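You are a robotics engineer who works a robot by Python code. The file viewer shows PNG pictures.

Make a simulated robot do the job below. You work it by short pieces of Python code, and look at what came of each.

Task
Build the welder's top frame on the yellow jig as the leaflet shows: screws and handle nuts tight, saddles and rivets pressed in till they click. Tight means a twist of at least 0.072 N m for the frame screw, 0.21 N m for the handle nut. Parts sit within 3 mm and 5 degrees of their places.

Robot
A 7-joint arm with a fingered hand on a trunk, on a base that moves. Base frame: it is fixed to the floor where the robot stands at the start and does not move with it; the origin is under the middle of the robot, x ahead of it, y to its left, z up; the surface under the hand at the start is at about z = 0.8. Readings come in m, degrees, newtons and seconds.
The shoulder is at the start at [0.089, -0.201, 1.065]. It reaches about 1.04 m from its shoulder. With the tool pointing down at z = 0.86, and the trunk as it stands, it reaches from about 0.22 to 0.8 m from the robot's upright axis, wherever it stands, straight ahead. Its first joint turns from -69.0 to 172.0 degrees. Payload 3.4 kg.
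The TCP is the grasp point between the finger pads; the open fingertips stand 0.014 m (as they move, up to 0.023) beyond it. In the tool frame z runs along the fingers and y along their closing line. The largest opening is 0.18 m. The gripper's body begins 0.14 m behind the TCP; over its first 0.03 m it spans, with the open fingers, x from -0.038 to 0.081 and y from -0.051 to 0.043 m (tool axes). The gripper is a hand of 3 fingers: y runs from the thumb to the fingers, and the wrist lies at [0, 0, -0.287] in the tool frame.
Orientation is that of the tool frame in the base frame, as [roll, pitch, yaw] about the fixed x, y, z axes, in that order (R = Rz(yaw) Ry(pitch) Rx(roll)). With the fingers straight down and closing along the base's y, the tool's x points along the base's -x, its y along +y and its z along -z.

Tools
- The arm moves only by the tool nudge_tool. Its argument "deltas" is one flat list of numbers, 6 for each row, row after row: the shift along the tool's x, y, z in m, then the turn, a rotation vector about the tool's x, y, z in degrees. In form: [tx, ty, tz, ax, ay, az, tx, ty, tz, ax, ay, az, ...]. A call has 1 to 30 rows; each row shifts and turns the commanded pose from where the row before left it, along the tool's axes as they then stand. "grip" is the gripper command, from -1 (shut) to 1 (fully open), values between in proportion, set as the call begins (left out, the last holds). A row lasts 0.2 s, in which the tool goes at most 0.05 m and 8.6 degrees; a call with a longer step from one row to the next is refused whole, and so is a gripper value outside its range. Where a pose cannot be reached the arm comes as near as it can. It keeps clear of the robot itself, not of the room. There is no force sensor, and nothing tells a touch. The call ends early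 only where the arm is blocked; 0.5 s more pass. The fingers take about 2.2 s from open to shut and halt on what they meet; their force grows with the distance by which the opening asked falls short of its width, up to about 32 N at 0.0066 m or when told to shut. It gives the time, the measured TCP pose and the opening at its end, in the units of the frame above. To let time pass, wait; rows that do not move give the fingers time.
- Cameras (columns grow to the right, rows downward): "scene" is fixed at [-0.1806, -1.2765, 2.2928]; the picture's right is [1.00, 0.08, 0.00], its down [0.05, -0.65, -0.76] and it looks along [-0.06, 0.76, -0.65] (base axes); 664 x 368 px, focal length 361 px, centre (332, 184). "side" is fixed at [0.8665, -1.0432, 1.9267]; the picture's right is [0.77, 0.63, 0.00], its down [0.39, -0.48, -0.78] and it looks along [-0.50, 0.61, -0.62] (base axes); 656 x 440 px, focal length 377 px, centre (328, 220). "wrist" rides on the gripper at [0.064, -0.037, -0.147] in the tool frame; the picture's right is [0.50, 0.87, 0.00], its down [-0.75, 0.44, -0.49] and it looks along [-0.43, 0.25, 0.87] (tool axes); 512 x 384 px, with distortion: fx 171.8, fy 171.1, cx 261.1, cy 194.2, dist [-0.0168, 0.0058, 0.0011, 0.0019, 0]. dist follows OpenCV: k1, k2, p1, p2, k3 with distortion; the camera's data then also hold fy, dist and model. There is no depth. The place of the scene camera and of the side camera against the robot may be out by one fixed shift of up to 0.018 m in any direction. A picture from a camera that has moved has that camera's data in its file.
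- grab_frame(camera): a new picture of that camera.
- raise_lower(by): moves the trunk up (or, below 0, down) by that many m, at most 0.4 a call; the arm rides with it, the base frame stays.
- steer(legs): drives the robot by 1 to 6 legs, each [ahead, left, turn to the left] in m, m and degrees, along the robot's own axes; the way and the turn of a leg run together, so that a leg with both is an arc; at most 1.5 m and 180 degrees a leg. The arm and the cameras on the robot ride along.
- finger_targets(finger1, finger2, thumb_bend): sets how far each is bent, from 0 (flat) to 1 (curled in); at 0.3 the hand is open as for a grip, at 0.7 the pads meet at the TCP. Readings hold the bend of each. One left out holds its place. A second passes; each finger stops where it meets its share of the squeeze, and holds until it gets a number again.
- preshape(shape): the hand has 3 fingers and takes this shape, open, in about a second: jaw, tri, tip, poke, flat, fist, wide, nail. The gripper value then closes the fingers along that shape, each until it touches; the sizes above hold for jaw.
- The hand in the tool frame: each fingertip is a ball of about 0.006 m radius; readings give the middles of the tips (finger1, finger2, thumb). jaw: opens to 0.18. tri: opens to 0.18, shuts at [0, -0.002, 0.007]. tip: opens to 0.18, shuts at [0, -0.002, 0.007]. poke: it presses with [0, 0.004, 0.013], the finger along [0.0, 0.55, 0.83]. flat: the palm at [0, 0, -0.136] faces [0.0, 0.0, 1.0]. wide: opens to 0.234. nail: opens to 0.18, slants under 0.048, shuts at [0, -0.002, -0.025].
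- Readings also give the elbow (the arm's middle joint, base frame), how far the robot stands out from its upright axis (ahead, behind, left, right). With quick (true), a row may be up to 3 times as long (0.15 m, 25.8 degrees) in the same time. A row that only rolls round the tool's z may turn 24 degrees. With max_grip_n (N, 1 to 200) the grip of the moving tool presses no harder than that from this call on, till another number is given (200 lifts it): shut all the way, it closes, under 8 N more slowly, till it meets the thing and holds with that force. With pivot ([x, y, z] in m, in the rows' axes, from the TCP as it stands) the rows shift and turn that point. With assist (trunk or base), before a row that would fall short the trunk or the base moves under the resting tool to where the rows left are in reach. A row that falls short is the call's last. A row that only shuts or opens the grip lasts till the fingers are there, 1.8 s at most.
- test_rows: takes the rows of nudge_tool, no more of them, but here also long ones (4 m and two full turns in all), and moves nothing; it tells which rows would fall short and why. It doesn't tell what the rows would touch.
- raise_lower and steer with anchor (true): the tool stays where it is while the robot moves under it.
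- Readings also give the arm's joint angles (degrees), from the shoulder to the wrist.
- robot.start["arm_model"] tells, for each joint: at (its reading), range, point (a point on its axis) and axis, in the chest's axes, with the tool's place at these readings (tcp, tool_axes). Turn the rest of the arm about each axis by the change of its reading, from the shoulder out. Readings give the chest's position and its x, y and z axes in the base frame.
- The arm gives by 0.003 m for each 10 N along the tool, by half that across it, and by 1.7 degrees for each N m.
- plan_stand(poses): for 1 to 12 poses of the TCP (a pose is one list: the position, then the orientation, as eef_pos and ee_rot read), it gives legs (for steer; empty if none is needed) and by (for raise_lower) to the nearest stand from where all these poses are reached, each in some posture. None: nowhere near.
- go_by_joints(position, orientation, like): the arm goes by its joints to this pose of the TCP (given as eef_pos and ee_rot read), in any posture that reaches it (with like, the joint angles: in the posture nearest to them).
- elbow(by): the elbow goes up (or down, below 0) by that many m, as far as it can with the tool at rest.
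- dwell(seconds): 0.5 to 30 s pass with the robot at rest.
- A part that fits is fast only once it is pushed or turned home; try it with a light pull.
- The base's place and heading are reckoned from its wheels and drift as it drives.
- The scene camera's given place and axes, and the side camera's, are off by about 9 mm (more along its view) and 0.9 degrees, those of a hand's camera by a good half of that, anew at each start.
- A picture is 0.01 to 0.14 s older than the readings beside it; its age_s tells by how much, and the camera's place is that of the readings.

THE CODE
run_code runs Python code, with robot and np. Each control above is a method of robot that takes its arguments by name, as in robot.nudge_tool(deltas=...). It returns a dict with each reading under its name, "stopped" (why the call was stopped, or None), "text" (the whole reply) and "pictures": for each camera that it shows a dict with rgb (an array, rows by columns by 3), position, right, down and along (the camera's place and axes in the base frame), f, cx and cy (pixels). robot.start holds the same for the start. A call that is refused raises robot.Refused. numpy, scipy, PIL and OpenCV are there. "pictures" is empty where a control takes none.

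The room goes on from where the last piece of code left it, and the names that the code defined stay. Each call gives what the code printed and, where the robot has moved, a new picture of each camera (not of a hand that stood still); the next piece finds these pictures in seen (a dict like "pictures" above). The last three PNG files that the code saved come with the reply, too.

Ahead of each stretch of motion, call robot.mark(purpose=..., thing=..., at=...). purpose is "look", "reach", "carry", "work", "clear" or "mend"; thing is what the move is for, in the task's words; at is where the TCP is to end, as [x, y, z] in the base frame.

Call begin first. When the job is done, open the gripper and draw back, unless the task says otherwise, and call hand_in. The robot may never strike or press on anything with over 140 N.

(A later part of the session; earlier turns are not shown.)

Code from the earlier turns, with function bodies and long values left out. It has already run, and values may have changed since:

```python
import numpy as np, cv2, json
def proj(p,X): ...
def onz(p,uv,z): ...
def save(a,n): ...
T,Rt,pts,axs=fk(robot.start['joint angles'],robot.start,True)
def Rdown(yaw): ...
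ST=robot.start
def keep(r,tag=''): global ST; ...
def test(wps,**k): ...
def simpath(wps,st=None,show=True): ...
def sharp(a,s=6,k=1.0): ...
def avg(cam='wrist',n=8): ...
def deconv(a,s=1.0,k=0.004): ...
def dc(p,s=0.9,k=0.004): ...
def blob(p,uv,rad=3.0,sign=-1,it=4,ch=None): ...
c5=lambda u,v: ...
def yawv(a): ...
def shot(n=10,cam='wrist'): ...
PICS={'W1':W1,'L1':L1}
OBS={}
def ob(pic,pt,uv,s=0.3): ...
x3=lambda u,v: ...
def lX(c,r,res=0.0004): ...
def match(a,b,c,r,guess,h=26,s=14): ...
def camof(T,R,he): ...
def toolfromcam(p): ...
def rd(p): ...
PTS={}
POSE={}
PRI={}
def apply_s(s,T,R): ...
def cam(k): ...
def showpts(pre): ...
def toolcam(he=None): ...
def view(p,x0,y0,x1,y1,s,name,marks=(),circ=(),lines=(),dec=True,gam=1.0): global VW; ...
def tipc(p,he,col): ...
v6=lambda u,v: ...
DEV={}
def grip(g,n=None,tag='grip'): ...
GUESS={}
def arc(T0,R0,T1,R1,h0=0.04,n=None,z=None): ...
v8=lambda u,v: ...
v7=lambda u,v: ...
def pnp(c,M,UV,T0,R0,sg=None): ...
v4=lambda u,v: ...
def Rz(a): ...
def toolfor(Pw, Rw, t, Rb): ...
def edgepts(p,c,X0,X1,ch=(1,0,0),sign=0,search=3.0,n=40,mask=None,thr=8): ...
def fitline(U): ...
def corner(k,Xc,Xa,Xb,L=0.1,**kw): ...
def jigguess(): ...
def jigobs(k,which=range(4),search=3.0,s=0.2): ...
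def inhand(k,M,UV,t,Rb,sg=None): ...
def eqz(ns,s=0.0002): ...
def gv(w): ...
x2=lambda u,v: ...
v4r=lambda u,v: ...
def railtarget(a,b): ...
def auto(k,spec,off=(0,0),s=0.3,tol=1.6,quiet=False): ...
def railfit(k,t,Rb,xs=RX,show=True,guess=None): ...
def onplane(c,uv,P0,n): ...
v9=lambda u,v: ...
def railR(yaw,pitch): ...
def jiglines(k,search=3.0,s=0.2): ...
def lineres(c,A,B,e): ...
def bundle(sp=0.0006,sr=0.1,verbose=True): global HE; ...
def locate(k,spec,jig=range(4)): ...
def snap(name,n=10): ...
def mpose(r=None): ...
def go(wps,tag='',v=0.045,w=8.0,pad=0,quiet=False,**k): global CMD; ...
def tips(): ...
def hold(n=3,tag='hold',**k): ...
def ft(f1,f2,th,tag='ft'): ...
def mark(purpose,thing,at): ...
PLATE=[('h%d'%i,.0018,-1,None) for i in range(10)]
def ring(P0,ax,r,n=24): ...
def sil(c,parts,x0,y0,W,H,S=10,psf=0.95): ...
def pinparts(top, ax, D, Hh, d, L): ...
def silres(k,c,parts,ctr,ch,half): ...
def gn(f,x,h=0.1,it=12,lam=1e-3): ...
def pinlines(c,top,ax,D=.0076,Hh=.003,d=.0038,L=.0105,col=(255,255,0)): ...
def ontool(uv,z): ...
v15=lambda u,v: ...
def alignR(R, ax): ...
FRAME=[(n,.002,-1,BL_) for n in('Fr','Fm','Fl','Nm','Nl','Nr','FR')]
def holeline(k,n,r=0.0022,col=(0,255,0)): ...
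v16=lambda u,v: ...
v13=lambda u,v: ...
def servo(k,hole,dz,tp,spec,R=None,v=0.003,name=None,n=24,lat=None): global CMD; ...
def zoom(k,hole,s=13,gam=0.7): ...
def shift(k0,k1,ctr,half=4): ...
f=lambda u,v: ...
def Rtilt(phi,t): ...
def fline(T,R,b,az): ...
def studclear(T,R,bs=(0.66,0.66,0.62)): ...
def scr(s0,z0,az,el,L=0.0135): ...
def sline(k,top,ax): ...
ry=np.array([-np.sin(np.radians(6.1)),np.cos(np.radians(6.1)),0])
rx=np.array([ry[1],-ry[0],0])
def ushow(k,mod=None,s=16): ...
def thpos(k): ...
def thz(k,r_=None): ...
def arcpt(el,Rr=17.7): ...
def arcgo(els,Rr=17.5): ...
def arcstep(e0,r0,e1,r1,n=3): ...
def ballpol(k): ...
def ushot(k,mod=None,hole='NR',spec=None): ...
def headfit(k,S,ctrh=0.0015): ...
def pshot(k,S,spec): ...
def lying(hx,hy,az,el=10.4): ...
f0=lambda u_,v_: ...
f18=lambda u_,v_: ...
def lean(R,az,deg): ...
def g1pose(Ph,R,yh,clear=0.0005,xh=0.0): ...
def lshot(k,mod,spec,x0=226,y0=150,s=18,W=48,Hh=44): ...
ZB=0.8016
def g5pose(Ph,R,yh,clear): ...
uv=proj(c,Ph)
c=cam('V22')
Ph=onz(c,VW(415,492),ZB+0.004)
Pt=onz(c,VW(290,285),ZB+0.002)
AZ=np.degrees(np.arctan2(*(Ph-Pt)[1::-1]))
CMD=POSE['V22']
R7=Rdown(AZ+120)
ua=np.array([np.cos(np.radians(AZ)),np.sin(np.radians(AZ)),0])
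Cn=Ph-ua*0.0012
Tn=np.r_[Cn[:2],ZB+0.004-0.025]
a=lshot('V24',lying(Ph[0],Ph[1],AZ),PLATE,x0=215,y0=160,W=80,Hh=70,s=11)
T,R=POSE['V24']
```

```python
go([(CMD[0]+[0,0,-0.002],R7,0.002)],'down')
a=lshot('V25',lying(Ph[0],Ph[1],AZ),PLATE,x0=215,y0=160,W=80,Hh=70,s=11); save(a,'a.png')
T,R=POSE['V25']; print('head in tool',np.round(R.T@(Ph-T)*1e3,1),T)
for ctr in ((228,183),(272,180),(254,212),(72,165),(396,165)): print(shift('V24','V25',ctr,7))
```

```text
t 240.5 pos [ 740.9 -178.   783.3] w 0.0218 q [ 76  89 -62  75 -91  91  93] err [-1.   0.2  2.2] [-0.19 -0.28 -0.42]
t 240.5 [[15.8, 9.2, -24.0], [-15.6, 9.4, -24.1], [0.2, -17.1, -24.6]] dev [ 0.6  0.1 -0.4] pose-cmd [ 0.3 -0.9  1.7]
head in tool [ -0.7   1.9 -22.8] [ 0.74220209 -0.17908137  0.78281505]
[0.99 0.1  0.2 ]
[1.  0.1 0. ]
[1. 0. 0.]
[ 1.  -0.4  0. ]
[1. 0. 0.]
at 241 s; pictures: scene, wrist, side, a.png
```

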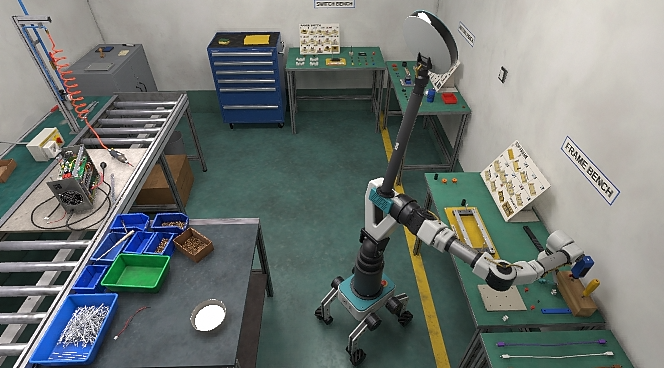

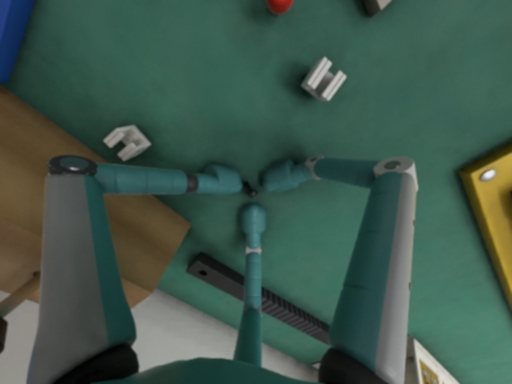

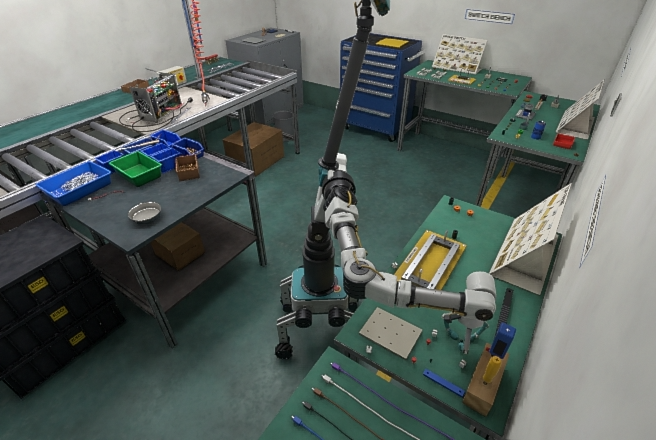

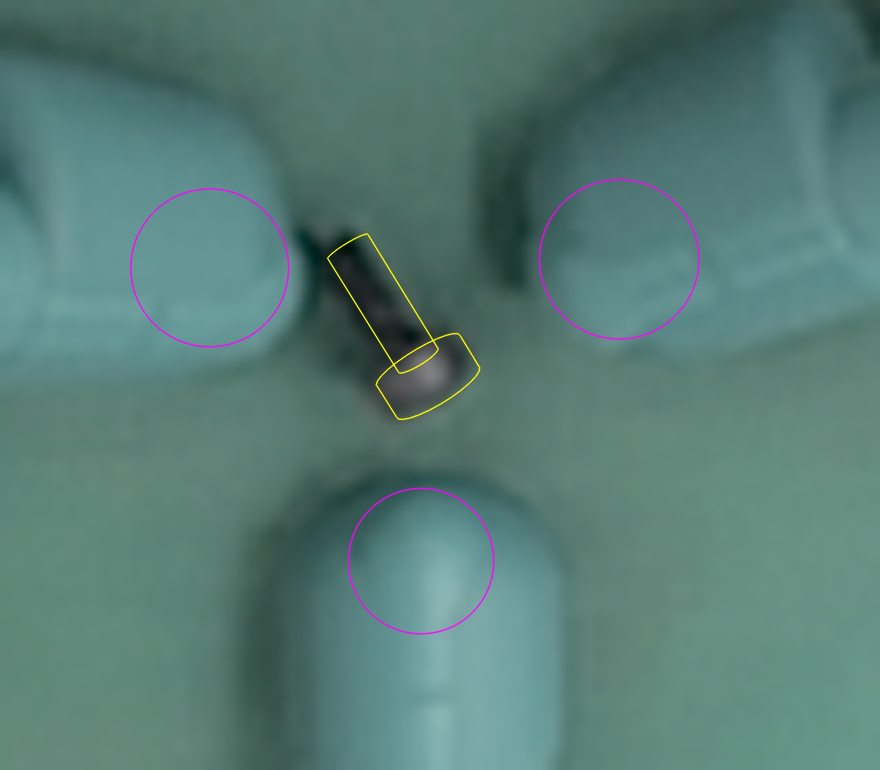

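```python
go([(CMD[0]+[0,0,0.001],R7,0.002)],'ease',quiet=True)
r=keep(robot.nudge_tool(deltas=[0]*6,grip=-1,max_grip_n=5),'shut'); print(r['time'],tips(),r['gripper_width'])
a=lshot('V26',None,PLATE,x0=225,y0=165,W=56,Hh=50,s=16); save(a,'a.png')
```

```text
242.4 [[6.2, 4.1, -24.8], [-8.1, 5.0, -25.1], [0.5, -9.0, -26.5]] 0.0044
t 242.4 [[6.2, 4.1, -24.8], [-8.1, 5.0, -25.1], [0.5, -9.0, -26.5]] dev [ 0.4  0.  -0.2] pose-cmd [-0.6  0.5 -0.1]
at 242 s; pictures: scene, wrist, side, a.png
```

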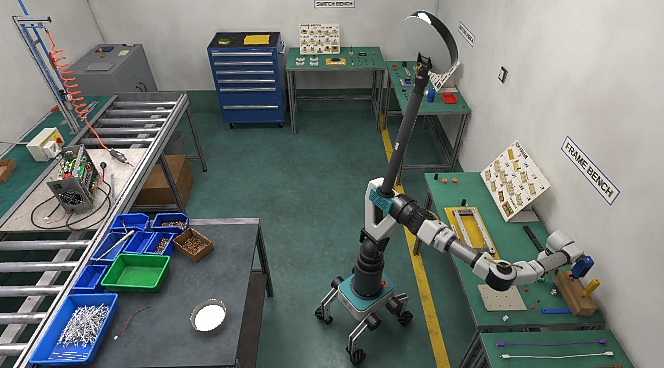

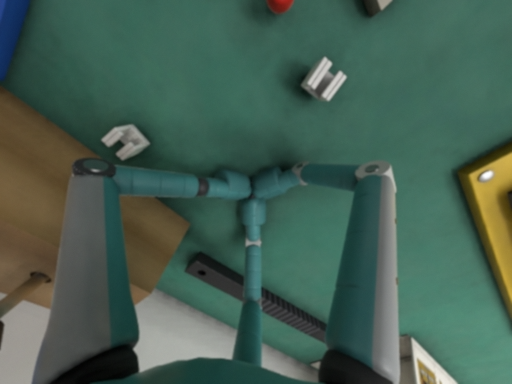

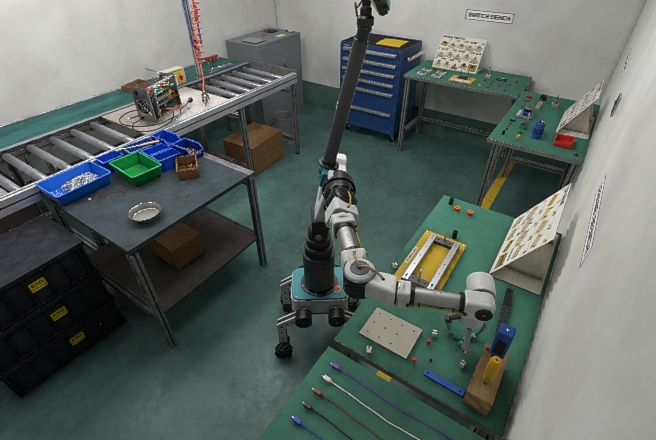

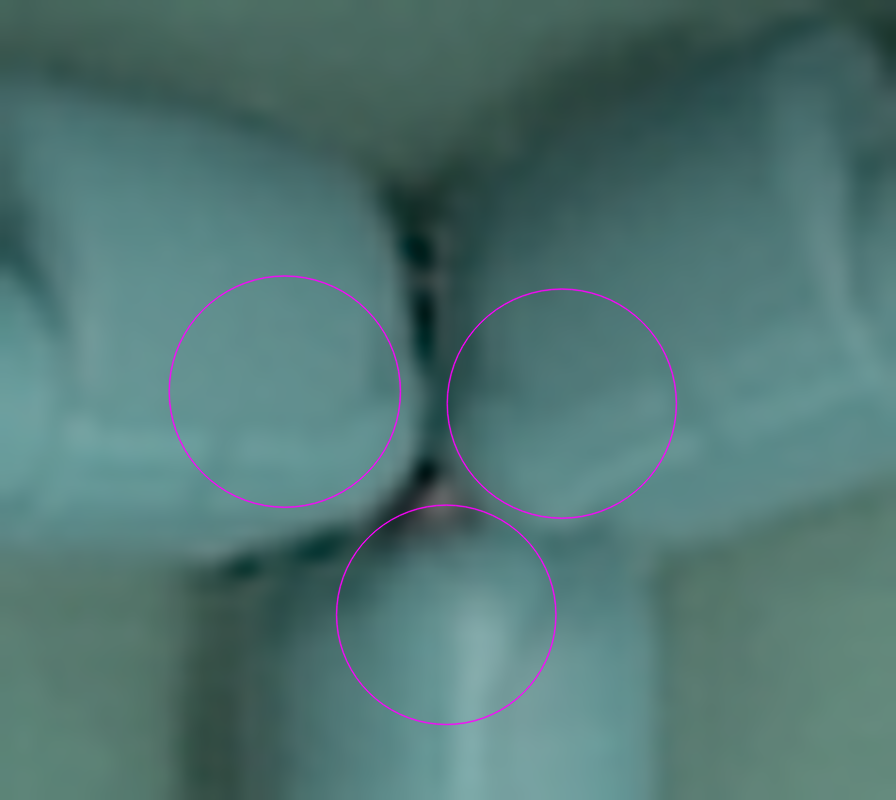

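```python
mark('mend','frame screw',CMD[0]+[0,0,0.04])
go([(CMD[0]+[0,0,0.040],R7,0.008)],'lift')
a=lshot('V27',lying(Ph[0],Ph[1],AZ),PLATE,x0=225,y0=155,W=56,Hh=60,s=14); save(a,'a.png'); print(ST['gripper_width'])
```

```text
t 244.0 pos [ 741.4 -178.   821.6] w 0.0046 q [ 79  89 -58  74 -93  97  92] err [-0.5  0.2 -0.5] [ 0.09 -0.16 -0.12]
t 244.0 [[6.3, 3.2, -25.1], [-8.0, 4.0, -25.1], [-0.2, -8.1, -24.7]] dev [-0.1 -0.1 -0. ] pose-cmd [-0.7 -0.4 -0.9]
0.0046
at 244 s; pictures: scene, wrist, side, a.png
```

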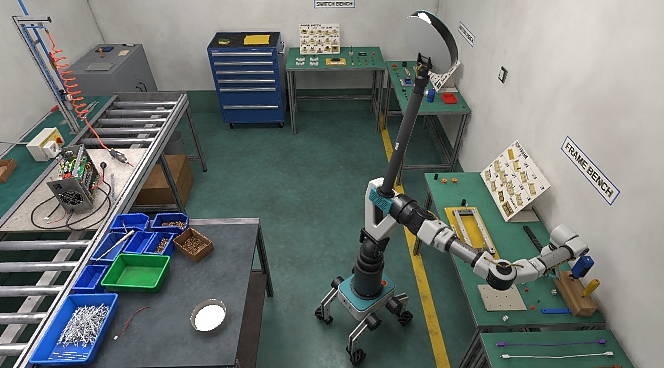

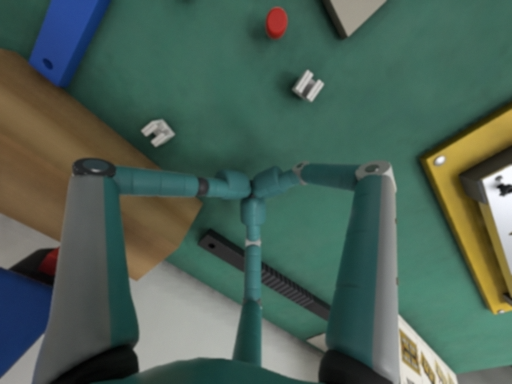

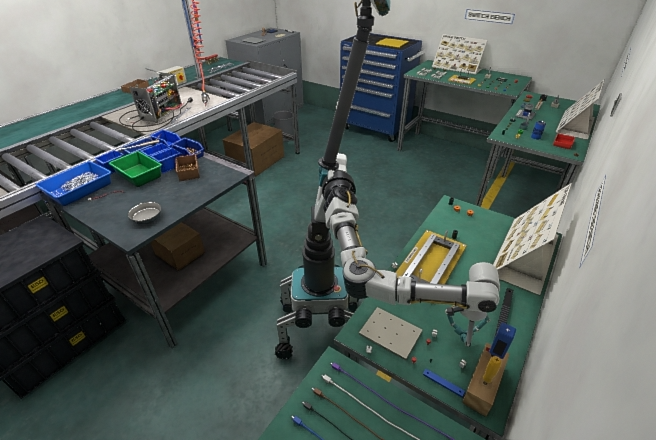

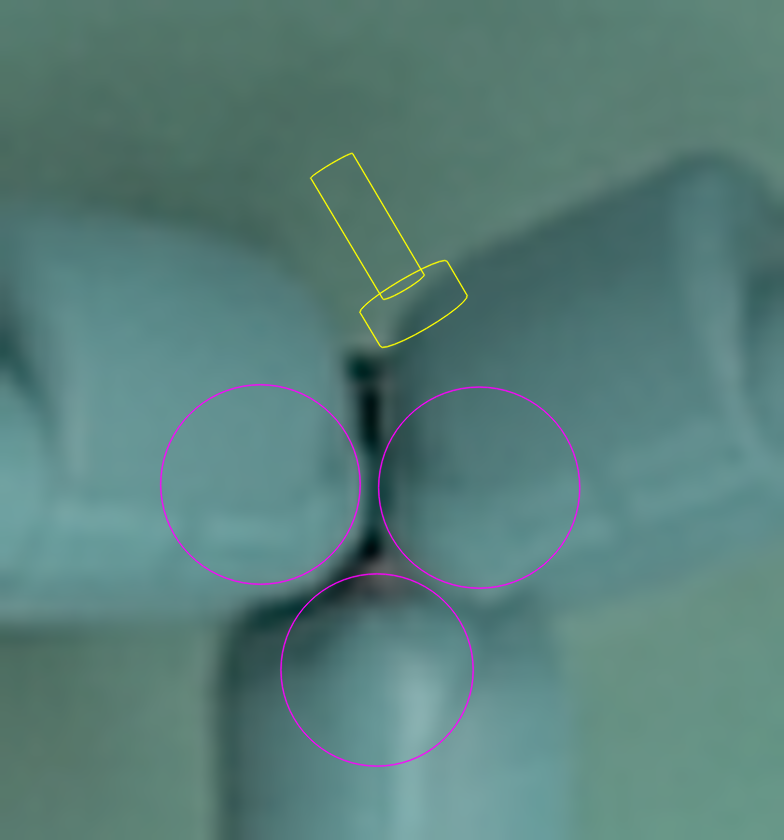

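```python
for z in (-0.020,-0.0215,-0.023):
    print(z,np.round(ontool(VW(370,352),z)*1e3,1),np.round(ontool(VW(376,578),z)*1e3,1))
NL=PTS['NL'].copy(); print(NL,(PTS['Dno']+PTS['Dni'])/2,PTS['D0'])
R8=Rdown(336.1); tpn=np.array([0.0105,-0.0062,-0.0205])
Tl=NL+[0,0,0.003]-R8@tpn; print(Tl)
CMD=POSE['V27']
wps=[(np.array([0.72,-0.16,0.87]),R7),(np.r_[Tl[:2],0.885],R8),(Tl+[0,0,0.015],R8),(Tl,R8)]
test(wps); o=simpath(wps)
Rt=lean(Rdown(96.1),186.1,8); test(wps+[(NL+[0,0,0.04],Rt),(NL+[0,0,0.008],Rt)])
```

```text
-0.02 [  8.7  -5.7 -20. ] [ -4.9   2.  -20. ]
-0.0215 [  9.3  -6.  -21.5] [ -4.1   1.7 -21.5]
-0.023 [ 10.   -6.2 -23. ] [ -3.4   1.3 -23. ]
[0.42254164 0.21440955 0.83024595] [0.42155282 0.2153133  0.83198679] [0.42267428 0.2149919  0.82775347]
[0.4104301  0.21299516 0.81274595]
22 rows: every row is in reach
fingertips at the last pose, as now bent (base frame): [[0.416, 0.202, 0.839], [0.402, 0.207, 0.839], [0.415, 0.215, 0.839]]
[ 81  88 -56  75 -94 101  94] 0.0
[ 83  87 -55  87 -92 105  89] 0.0
[ 84  83 -54  98 -90 107  80] 0.0
[ 86  75 -54 105 -90 109  70] 0.0
[ 88  65 -56 109 -89 112  61] 0.0
[ 91  52 -58 110 -90 113  50] 0.0
[ 90  43 -61 110 -93 112  39] 0.0
[ 86  44 -63 111 -97 108  38] 0.0
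Traceback (most recent call last):
  File "code169", line 9, in <module>
    Rt=lean(Rdown(96.1),186.1,8); test(wps+[(NL+[0,0,0.04],Rt),(NL+[0,0,0.008],Rt)])
                                  ~~~~^^^^^^^^^^^^^^^^^^^^^^^^^^^^^^^^^^^^^^^^^^^^^^
  File "code9", line 25, in test
    rows,_=mkrows(wps,**k); print(len(rows),'rows:',robot.test_rows(deltas=flat(rows))['text'])
                                                    ~~~~~~~~~~~~~~~^^^^^^^^^^^^^^^^^^^
Refused: deltas must be a list of 6 to 180 entries
at 244 s; pictures: scene, wrist, side
```

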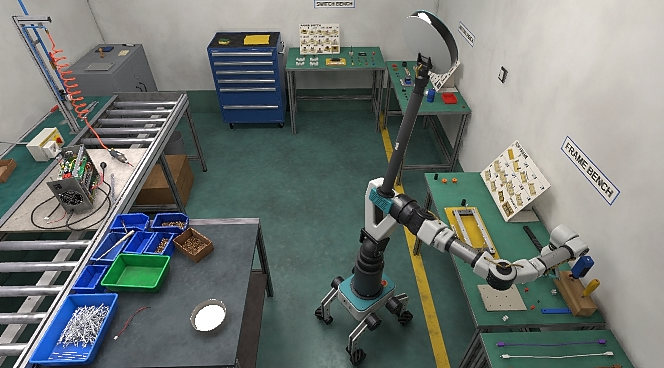

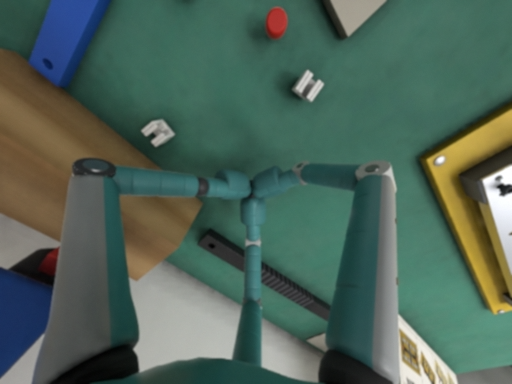

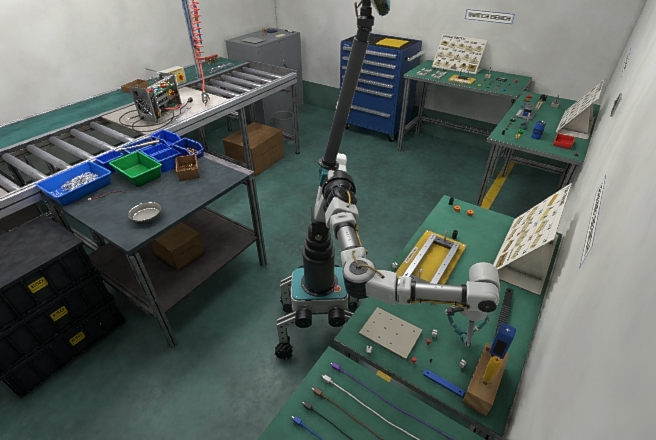

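```python
tpn=np.array([0.0091,-0.0059,-0.021])
Tl=NL+[0,0,0.003]-R8@tpn
mark('carry','frame screw',Tl)
go([(np.array([0.72,-0.16,0.865]),Rdown(212),0.03),(np.r_[Tl[:2],0.885],R8,0.035),(Tl+[0,0,0.022],R8,0.02)],'toNL')
snap('X0',32); locate('X0',[FRAME[0],FRAME[1],FRAME[2]])
print(tips(),ST['gripper_width'],ST['elbow'])
view(PICS['X0'],0,0,512,384,2,'b.png',gam=.8)
view(PICS['X0'],220,150,284,210,14,'a.png',gam=.7,lines=holeline('X0','NL'))
```

```text
t 248.7 pos [412.9 213.6 834.3] w 0.0047 q [102  48 -80 112 -87  99  40] err [1.  0.9 0. ] [0.21 0.3  0.11]
Fm [-0.1 -0.9] ; Fl [ 0.  -0.8] ; 
JcLn-JcLf:54 JcRn-JcLn:30 
HE [ 1.04  9.28 -4.94] [ 0.238 -0.279  0.065] cost 254.5 1653 ('B', [-0.1, 6.4, 0.2], [0.04, -0.07, 0.11])
X0 n 2 rms 0.04 d [-0.4  0.   0.3] [-0.07  0.02 -0.07] sd [0.2 0.2 0.2] [] lines [[-0.0, -0.0], [0.1, 0.0]]
[[5.8, 3.7, -24.3], [-6.4, 4.3, -25.4], [-0.5, -7.8, -25.4]] 0.0047 [0.5364, -0.1211, 1.0686]
at 249 s; pictures: scene, wrist, side, b.png, a.png
```

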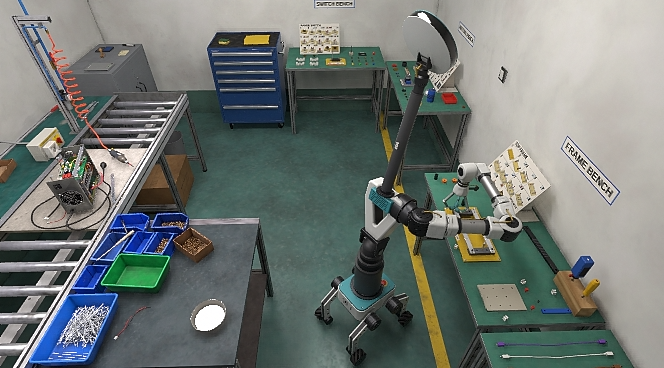

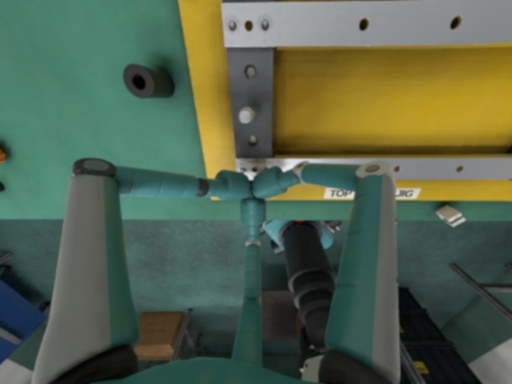

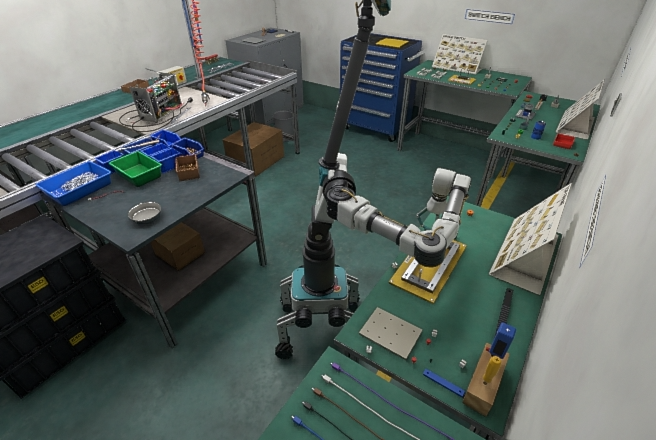

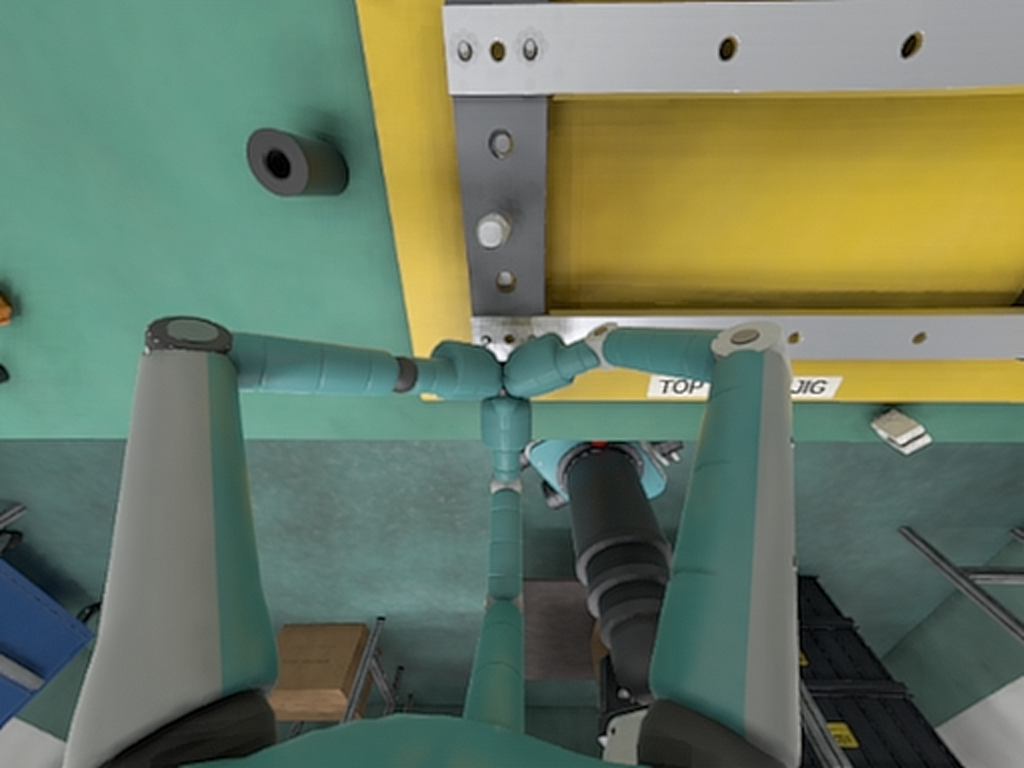

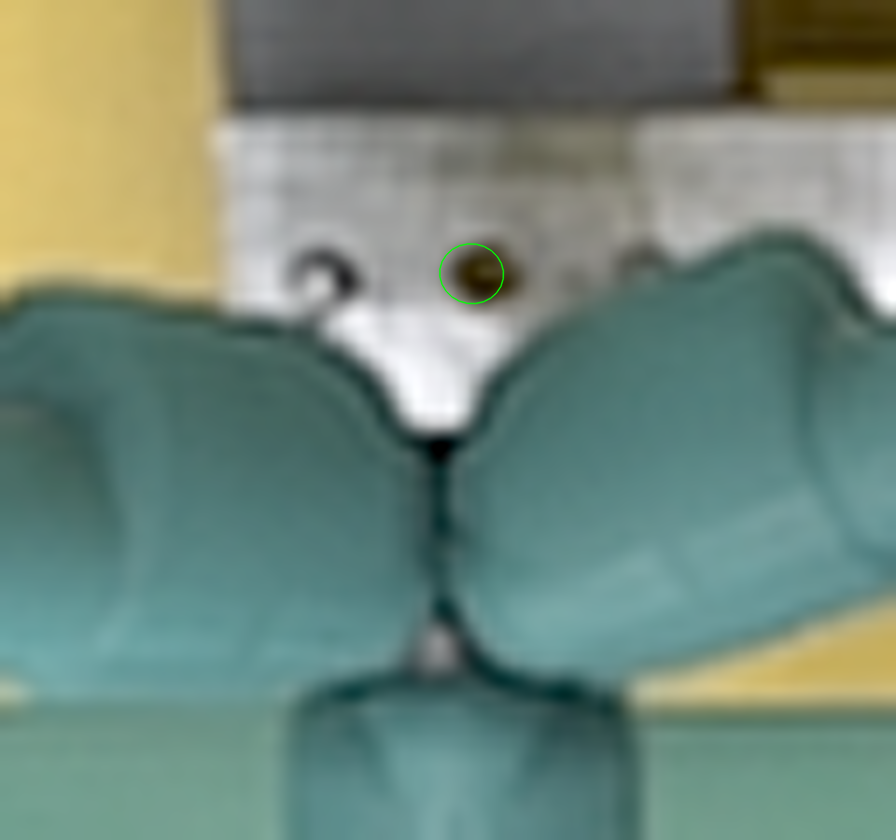

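```python
for n in ('NL','Nl','Nm','Nr'):
    GUESS[n+'2']=PTS[n]+[0.0001,-0.001,0]; PRI[n+'2']=(GUESS[n+'2'].copy(),np.array([0.002,0.002,0.0003]))
GUESS['FL']=np.array([0.5258,0.2263,0.8303]); PRI['FL']=(GUESS['FL'].copy(),np.array([0.002,0.002,0.0003]))
B_=[0,0,1]
LEFT=[('Fm',.002,-1,B_),('Fl',.002,-1,B_),('Fr',.002,-1,B_),('FL',.002,-1,B_),('Nm2',.002,-1,B_),('Nr2',.002,-1,B_),('Nl2',.002,-1,B_),('NL2',.002,-1,B_)]
auto('X0',[LEFT[i] for i in (0,1,3,4,5,7)])
auto('U20',[LEFT[i] for i in (4,5)]); auto('U23',[LEFT[i] for i in (4,5)]); auto('U24',[LEFT[i] for i in (4,6)])
bundle(verbose=['X0']); showpts(('NL','Nl','Nm','Nr','FL'))
tip=ontool(np.array([220+438.5/14-.5,150+434/14-.5]),-0.0205); print(np.round(tip*1e3,1))
```

```text
Fm [0.  0.1] ; Fl [0. 0.] ; FL [-0.1  0.5] ; Nm2 [-0.1 -0.3] ; Nr2 [-0.9 -0.3] ; NL2 [0.2 0. ] ; 
Nm2 [0.  0.6] ; Nr2 [ 0.3 -0.2] ; 
Nm2 [-0.1  0.6] ; Nr2 [ 0.1 -0.1] ; 
Nm2 [-0.1 -0.3] ; Nl2 [0.2 0.1] ; 
HE [ 1.04  9.28 -4.99] [ 0.237 -0.279  0.065] cost 256.0 1676 ('B', [-0.1, 6.4, 0.2], [0.04, -0.06, 0.11])
X0 n 6 rms 0.07 d [-0.4 -0.   0.4] [-0.09  0.04 -0.06] sd [0.2 0.2 0.2] [] lines [[0.0, 0.0], [0.1, -0.0]]
Nr [444.1  18.3 830.5]
Nm [437.4  78.4 830.3]
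Nl [430.9 138.2 830.4]
NL [422.5 214.5 830.2]
FL [525.5 226.3 830.3]
Nm2 [437.7  77.3 830.2]
Nr2 [444.3  17.6 830.3]
NL2 [422.6 213.1 830.2]
Nl2 [431.  136.8 830.4]
[  8.2  -5.5 -20.5]
at 249 s; pictures: none, as the robot has not moved
```

```python
tpn=np.array([0.0083,-0.0055,-0.0205]); HL=PTS['NL2'].copy()
Tl=HL+rx*0.0008-R8@tpn; Tl[2]=0.8135
CMD=POSE['X0']
go([(Tl+[0,0,0.010],R8,0.006),(Tl,R8,0.0035)],'down')
LSP=[LEFT[i] for i in (0,1,3)]
def xshot(k,hole='NL2',mod=None,spec=None,box=(222,158,282,212),s=15,gam=.7):
    snap(k,32); auto(k,spec or LSP,quiet=True); jiglines(k); bundle(verbose=False); T,R=POSE[k]
    print(k,'t',ST['time'],tips(),'dev',np.round(DEV[k][:3]*1e3,1),'pose-cmd',np.round((T-CMD[0])*1e3,1),'z',round(T[2]*1e3,1),'n',sum(1 for o in OBS if o[0]==k))
    return view(PICS[k],*box,s,None,gam=gam,lines=holeline(k,hole)+(sline(k,*mod) if mod else []),circ=tipc(PICS[k],None,(255,0,255)))
a=xshot('X1'); save(a,'a.png'); T,R=POSE['X1']; d=T+R@tpn-HL; print('tip-hole',np.round([d@rx*1e3,d@ry*1e3,d[2]*1e3],1))
```

```text
t 250.1 pos [414.2 211.5 813.9] w 0.0046 q [100  49 -81 112 -89  97  40] err [ 0.6 -0.   0.4] [ 0.04 -0.06 -0.09]
X1 t 250.1 [[5.8, 3.7, -24.3], [-6.4, 4.3, -25.4], [-0.5, -7.8, -25.4]] dev [0.  0.6 0.4] pose-cmd [ 0.3 -0.2  0.3] z 813.8 n 3
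tip-hole [ 1.  -0.3  4.1]
at 250 s; pictures: scene, wrist, side, a.png
```

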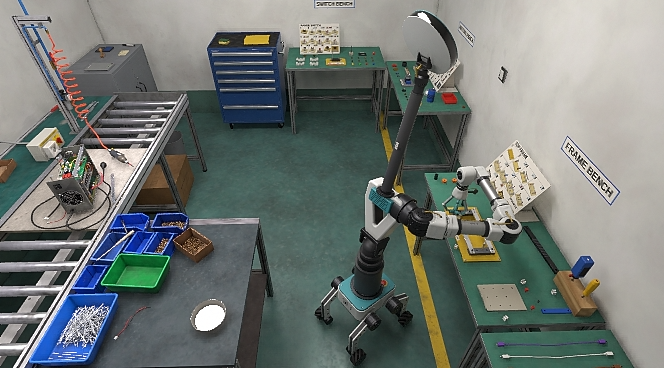

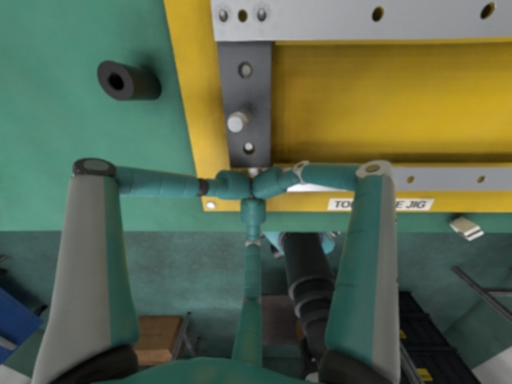

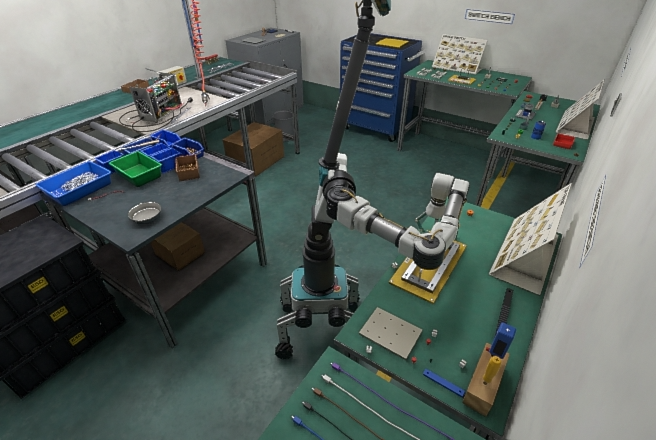

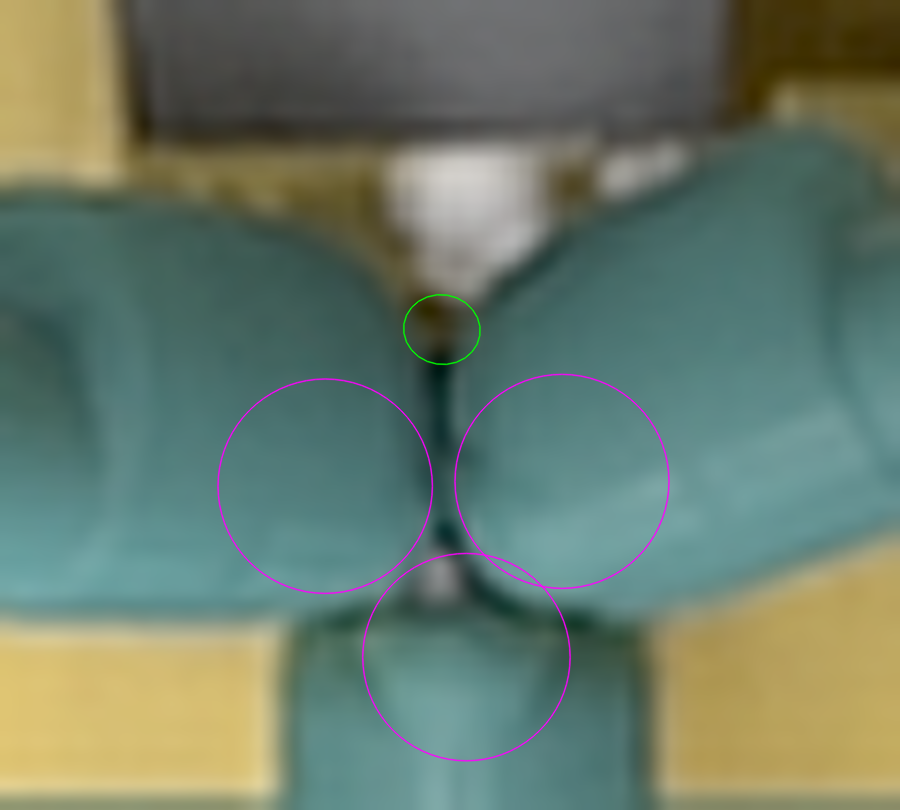

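```python
go([(CMD[0]+[0,0,-0.0018]-rx*0.0002+ry*0.0002,R8,0.002)],'down')
a=xshot('X2'); save(a,'a.png'); T,R=POSE['X2']; d=T+R@tpn-HL; print('tip-hole',np.round([d@rx*1e3,d@ry*1e3,d[2]*1e3],1))
```

```text
t 250.5 pos [414.6 211.7 814.2] w 0.0048 q [100  48 -81 112 -90  97  40] err [ 1.2 -0.1  2.5] [ 0.05 -0.06 -0.09]
X2 t 250.5 [[5.9, 4.2, -26.0], [-6.4, 4.3, -25.4], [-0.5, -7.8, -25.4]] dev [ 0.2  0.4 -0.5] pose-cmd [0.7 0.  1.6] z 813.3 n 3
tip-hole [1.3 0.1 3.5]
at 250 s; pictures: scene, wrist, side, a.png
```

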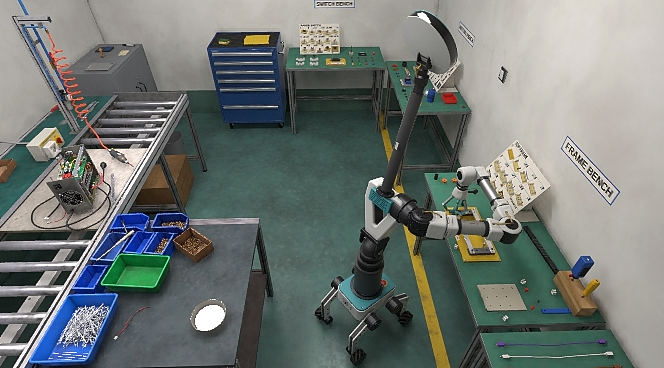

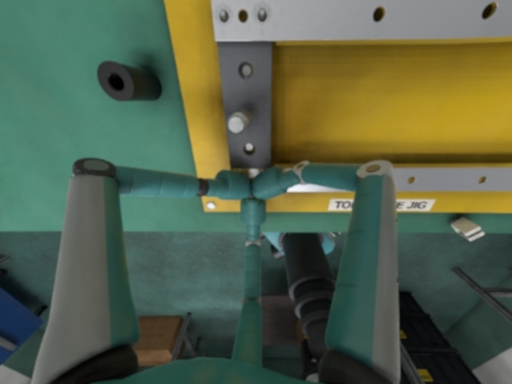

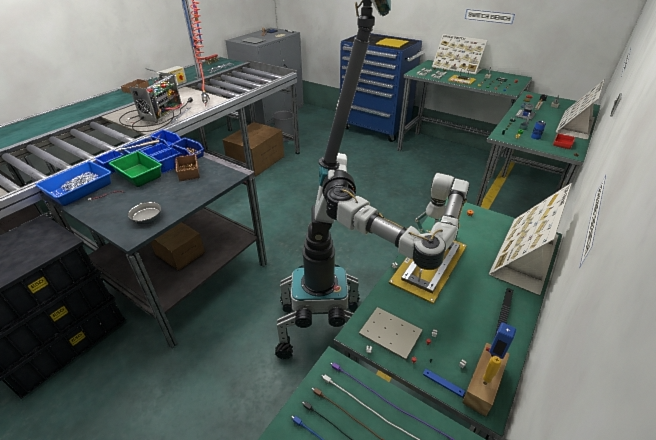

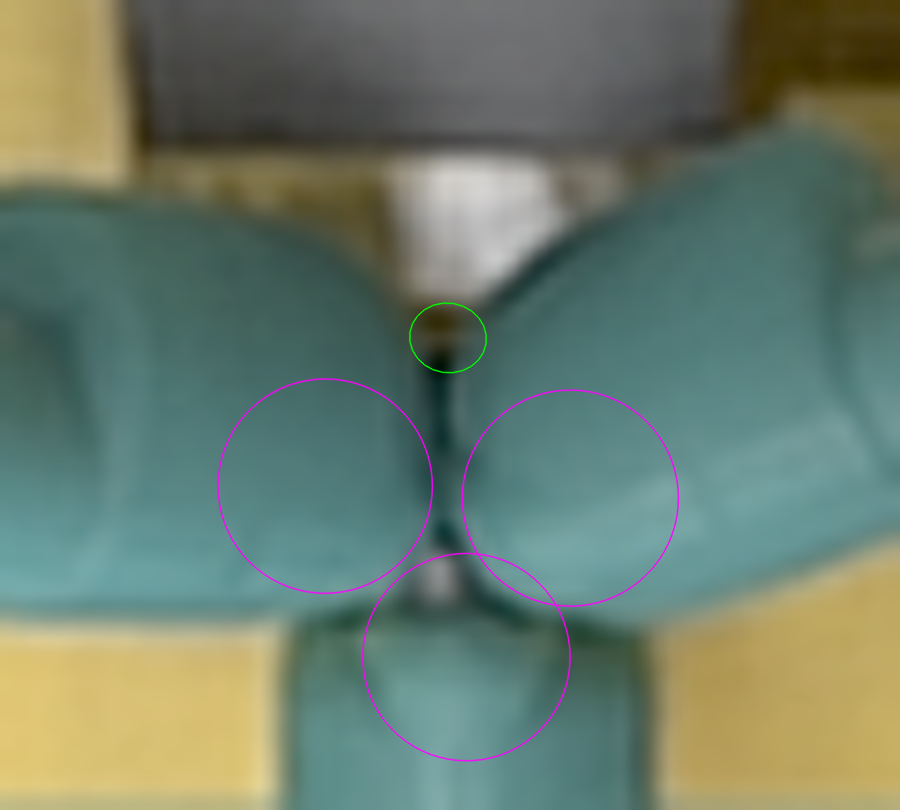

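```python
go([(CMD[0]+[0,0,0.0013]-rx*0.0003,R8,0.002)],'ease',quiet=True)
mark('clear','frame screw',CMD[0]+[0,0,0.05])
r=keep(robot.nudge_tool(deltas=[0]*6,grip=gv(0.012)),'open'); print(r['time'],tips(),r['gripper_width'])
a=xshot('X3'); save(a,'a.png')
```

```text
251.8 [[8.5, 4.8, -25.8], [-9.8, 6.1, -25.6], [0.0, -11.3, -26.1]] 0.0115
X3 t 251.8 [[8.5, 4.8, -25.8], [-9.8, 6.1, -25.6], [0.0, -11.3, -26.1]] dev [ 0.5 -0.2  0.1] pose-cmd [ 0.2 -0.  -0.3] z 812.7 n 1
at 252 s; pictures: scene, wrist, side, a.png
```

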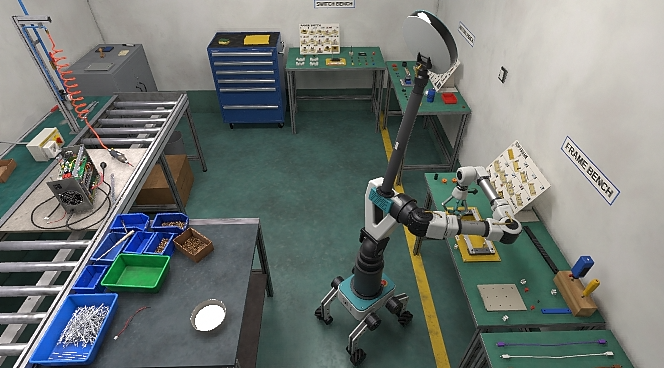

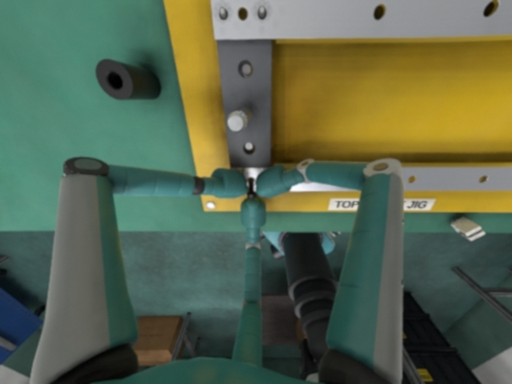

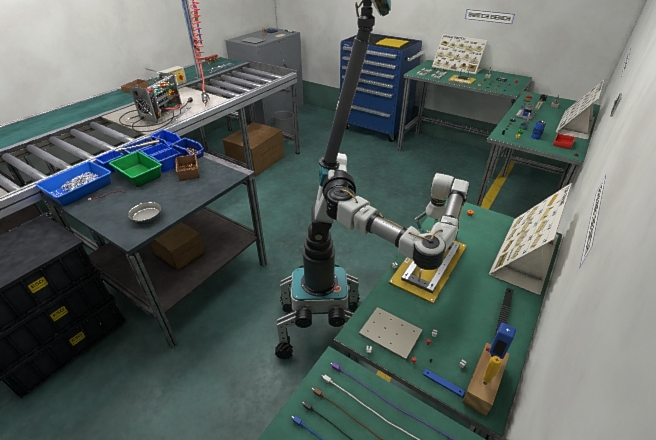

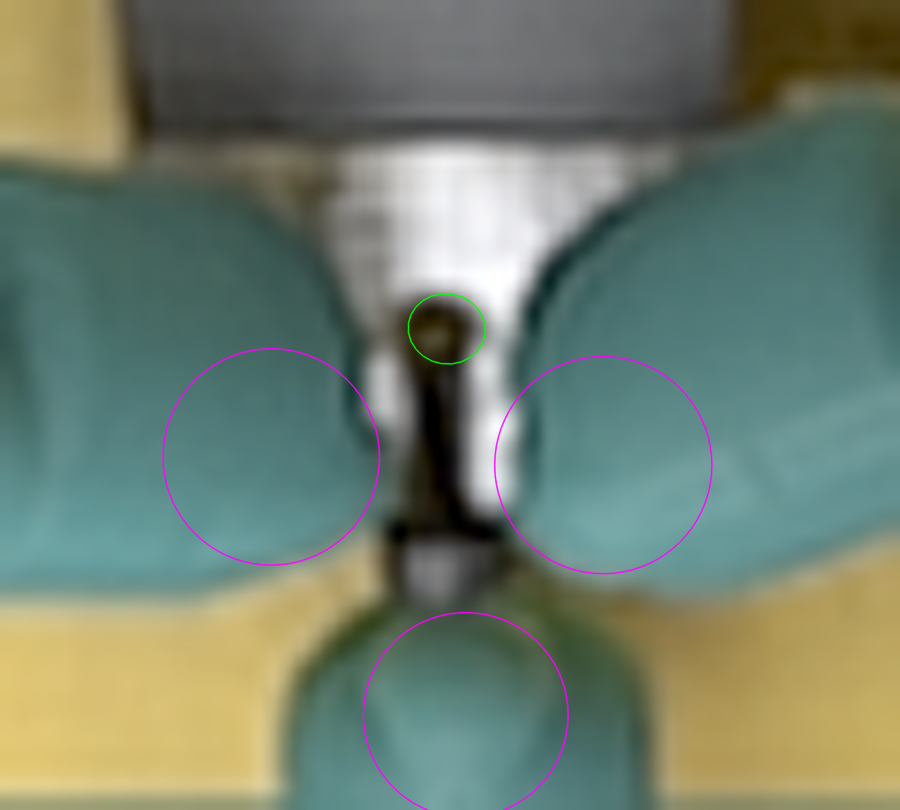

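```python
def scr2(Hh,s0,z0,az,el,L=0.0135,lat=0):
    u_=np.array([np.cos(np.radians(az)),np.sin(np.radians(az)),0]); a_=u_*np.cos(np.radians(el))+np.array([0,0,np.sin(np.radians(el))])
    tip=Hh+u_*s0+np.cross([0,0,1],u_)*lat+[0,0,z0]; return tip+a_*L,-a_
auto('X3',LSP); auto('X3',[LEFT[4],LEFT[5]]); bundle(verbose=['X3'])
c=cam('X3'); E=[(proj(c,np.array([HL+rx*sg*0.011+ry*t for t in (-0.01,0.01)])),(0,255,255)) for sg in (1,-1)]
ims=[view(PICS['X3'],241,172,263,204,16,None,gam=.7,lines=L_) for L_ in (E+holeline('X3','NL2'),sline('X3',*scr2(HL,0.0005,0.0018,186,0)),sline('X3',*scr2(HL,-0.0005,0.0008,186,16)))]
save(np.hstack(ims),'a.png')
```

```text
Fl [-0.2  0.2] ; FL [-0.1  0. ] ; 
Nm2 [-0.4  0. ] ; Nr2 [-0.6 -0.1] ; 
HE [ 1.02  9.27 -4.99] [ 0.239 -0.274  0.053] cost 260.2 1708 ('B', [-0.1, 6.4, 0.2], [0.05, -0.07, 0.11])
X3 n 4 rms 0.04 d [ 0.5 -0.3  0.2] [ 0.01 -0.02  0.08] sd [0.2 0.2 0.2] [] lines [[-0.0, 0.0], [-0.1, -0.0]]
at 252 s; pictures: a.png
```

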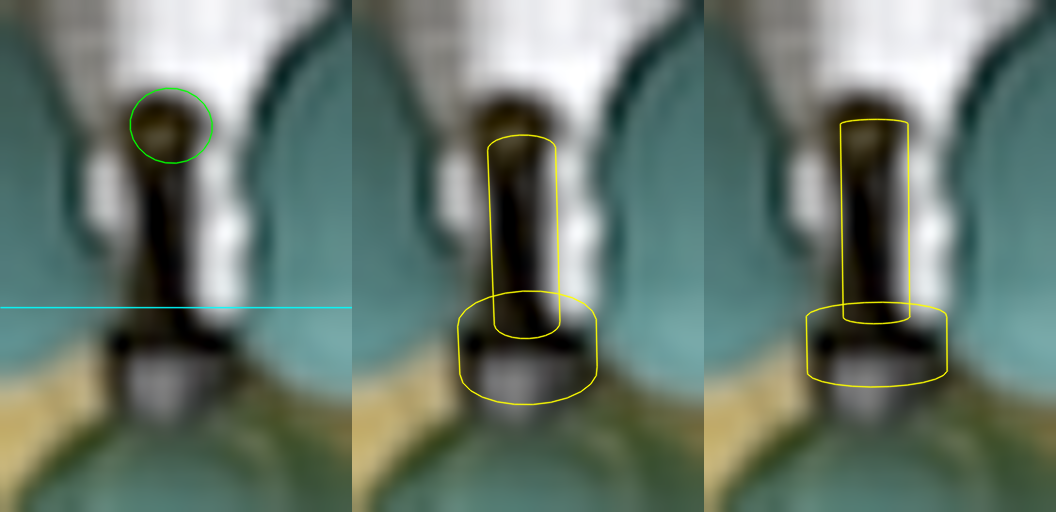

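```python
mark('mend','frame screw',CMD[0]+rx*0.01+[0,0,0.008])
C1=CMD[0].copy()
go([(C1+rx*0.0012+[0,0,0.0012]+ry*0.0003,R8,0.001),(C1+rx*0.0026+[0,0,0.0018]+ry*0.0005,R8,0.001)],'push')
a=xshot('X4',spec=LSP+[LEFT[4]]); save(a,'a.png')
def cen(k):
    T,R=POSE[k]; d=T+R@np.array([0,0,-0.0187])-HL; print('nail centre s,lat,z',np.round([-d@rx*1e3,d@ry*1e3,d[2]*1e3],1))
cen('X3'); cen('X4')
```

```text
t 253.0 pos [416.8 213.  813.4] w 0.0119 q [100  49 -81 112 -89  98  39] err [ 1.2  0.5 -1.4] [ 0.05 -0.07 -0.09]
X4 t 253.0 [[10.1, 6.3, -26.3], [-11.1, 6.4, -25.5], [0.3, -12.1, -25.2]] dev [-0.2 -0.2 -0. ] pose-cmd [ 0.5 -0.1 -0.1] z 814.7 n 4
nail centre s,lat,z [ 9.4 -0.6  1.3]
nail centre s,lat,z [ 6.6 -0.1  3.2]
at 253 s; pictures: scene, wrist, side, a.png
```

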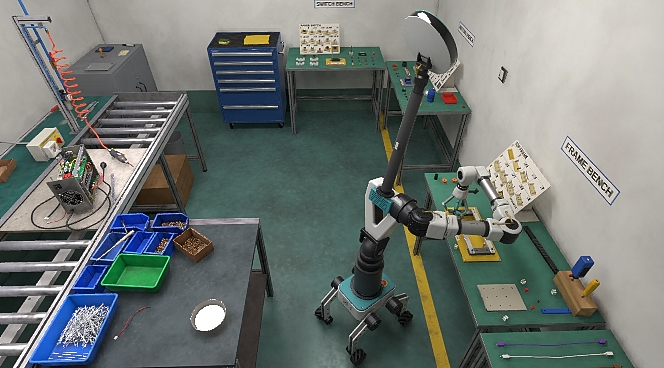

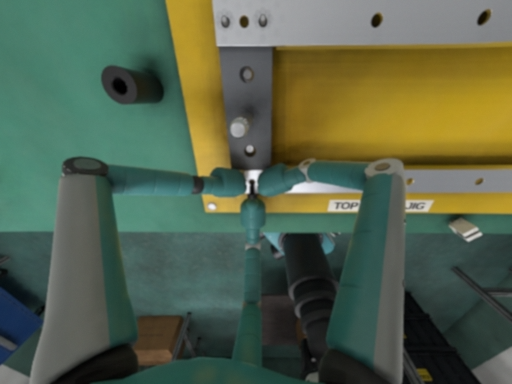

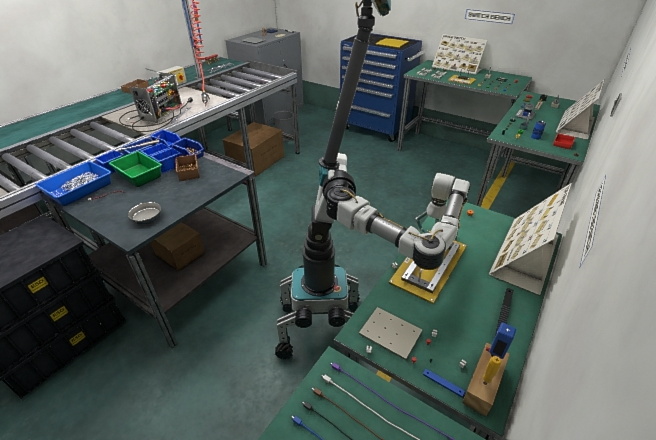

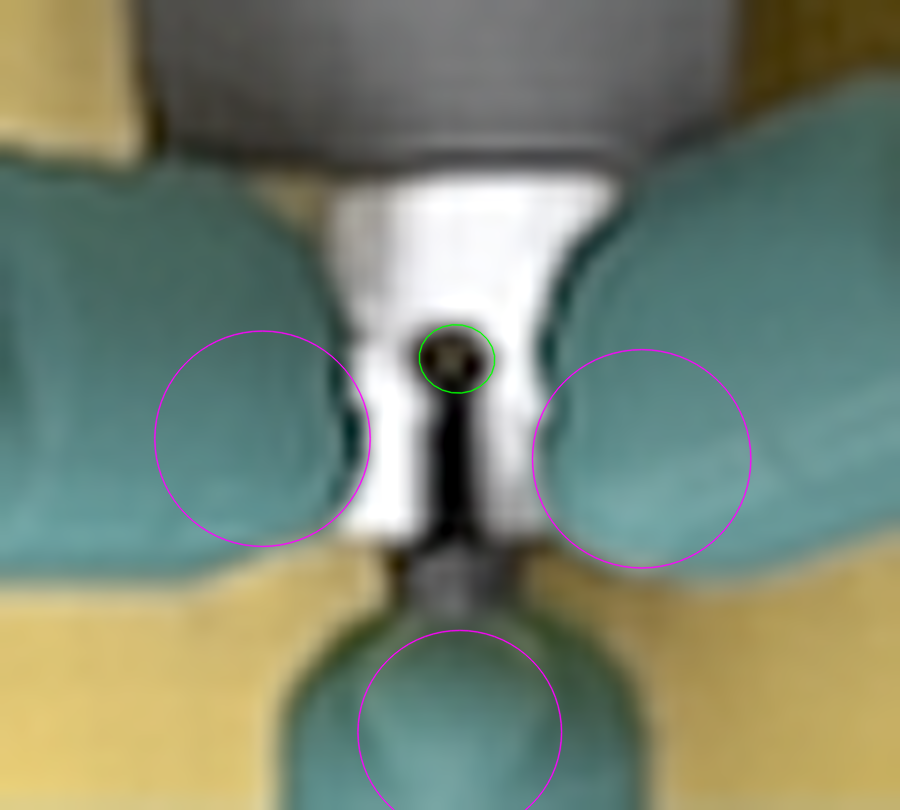

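```python
CMD=POSE['X4']; T0=CMD[0]
R9=Rdown(96.1)
Tn=np.r_[(HL-rx*0.006)[:2],0.882]
print(studclear(Tn,R9,bs=(.3,.3,.3)),studclear(Tn,Rdown(36),bs=(.66,.66,.66)))
mark('clear','frame screw',Tn)
go([(T0-rx*0.0012+[0,0,0.0006],R8,0.001),(T0-rx*0.002+[0,0,0.012],R8,0.005),(np.r_[T0[:2]-rx[:2]*0.002,0.835],R8,0.012)],'up',grip=gv(0.02))
a=xshot('X5',spec=LSP+[LEFT[4]],mod=scr2(HL,-0.0015,0.0003,186,19),box=(228,152,278,196),s=18); save(a,'a.png')
```

```text
[[np.float64(334.1), np.float64(172.3), np.float64(313.2)], [np.float64(81.7), np.float64(85.4), np.float64(153.6)]] [[np.float64(274.0), np.float64(247.7), np.float64(293.1)], [np.float64(27.5), np.float64(66.9), np.float64(66.2)]]
t 254.9 pos [414.7 211.9 834.3] w 0.0196 q [102  48 -80 112 -88 100  40] err [ 0.6 -0.3 -0.7] [-0.44 -0.18 -0.09]
X5 t 254.9 [[13.4, 8.5, -23.9], [-14.5, 8.1, -24.6], [0.1, -15.9, -24.7]] dev [-0.2  0.5 -0.6] pose-cmd [-0.1 -0.  -1.1] z 833.9 n 3
at 255 s; pictures: scene, wrist, side, a.png
```

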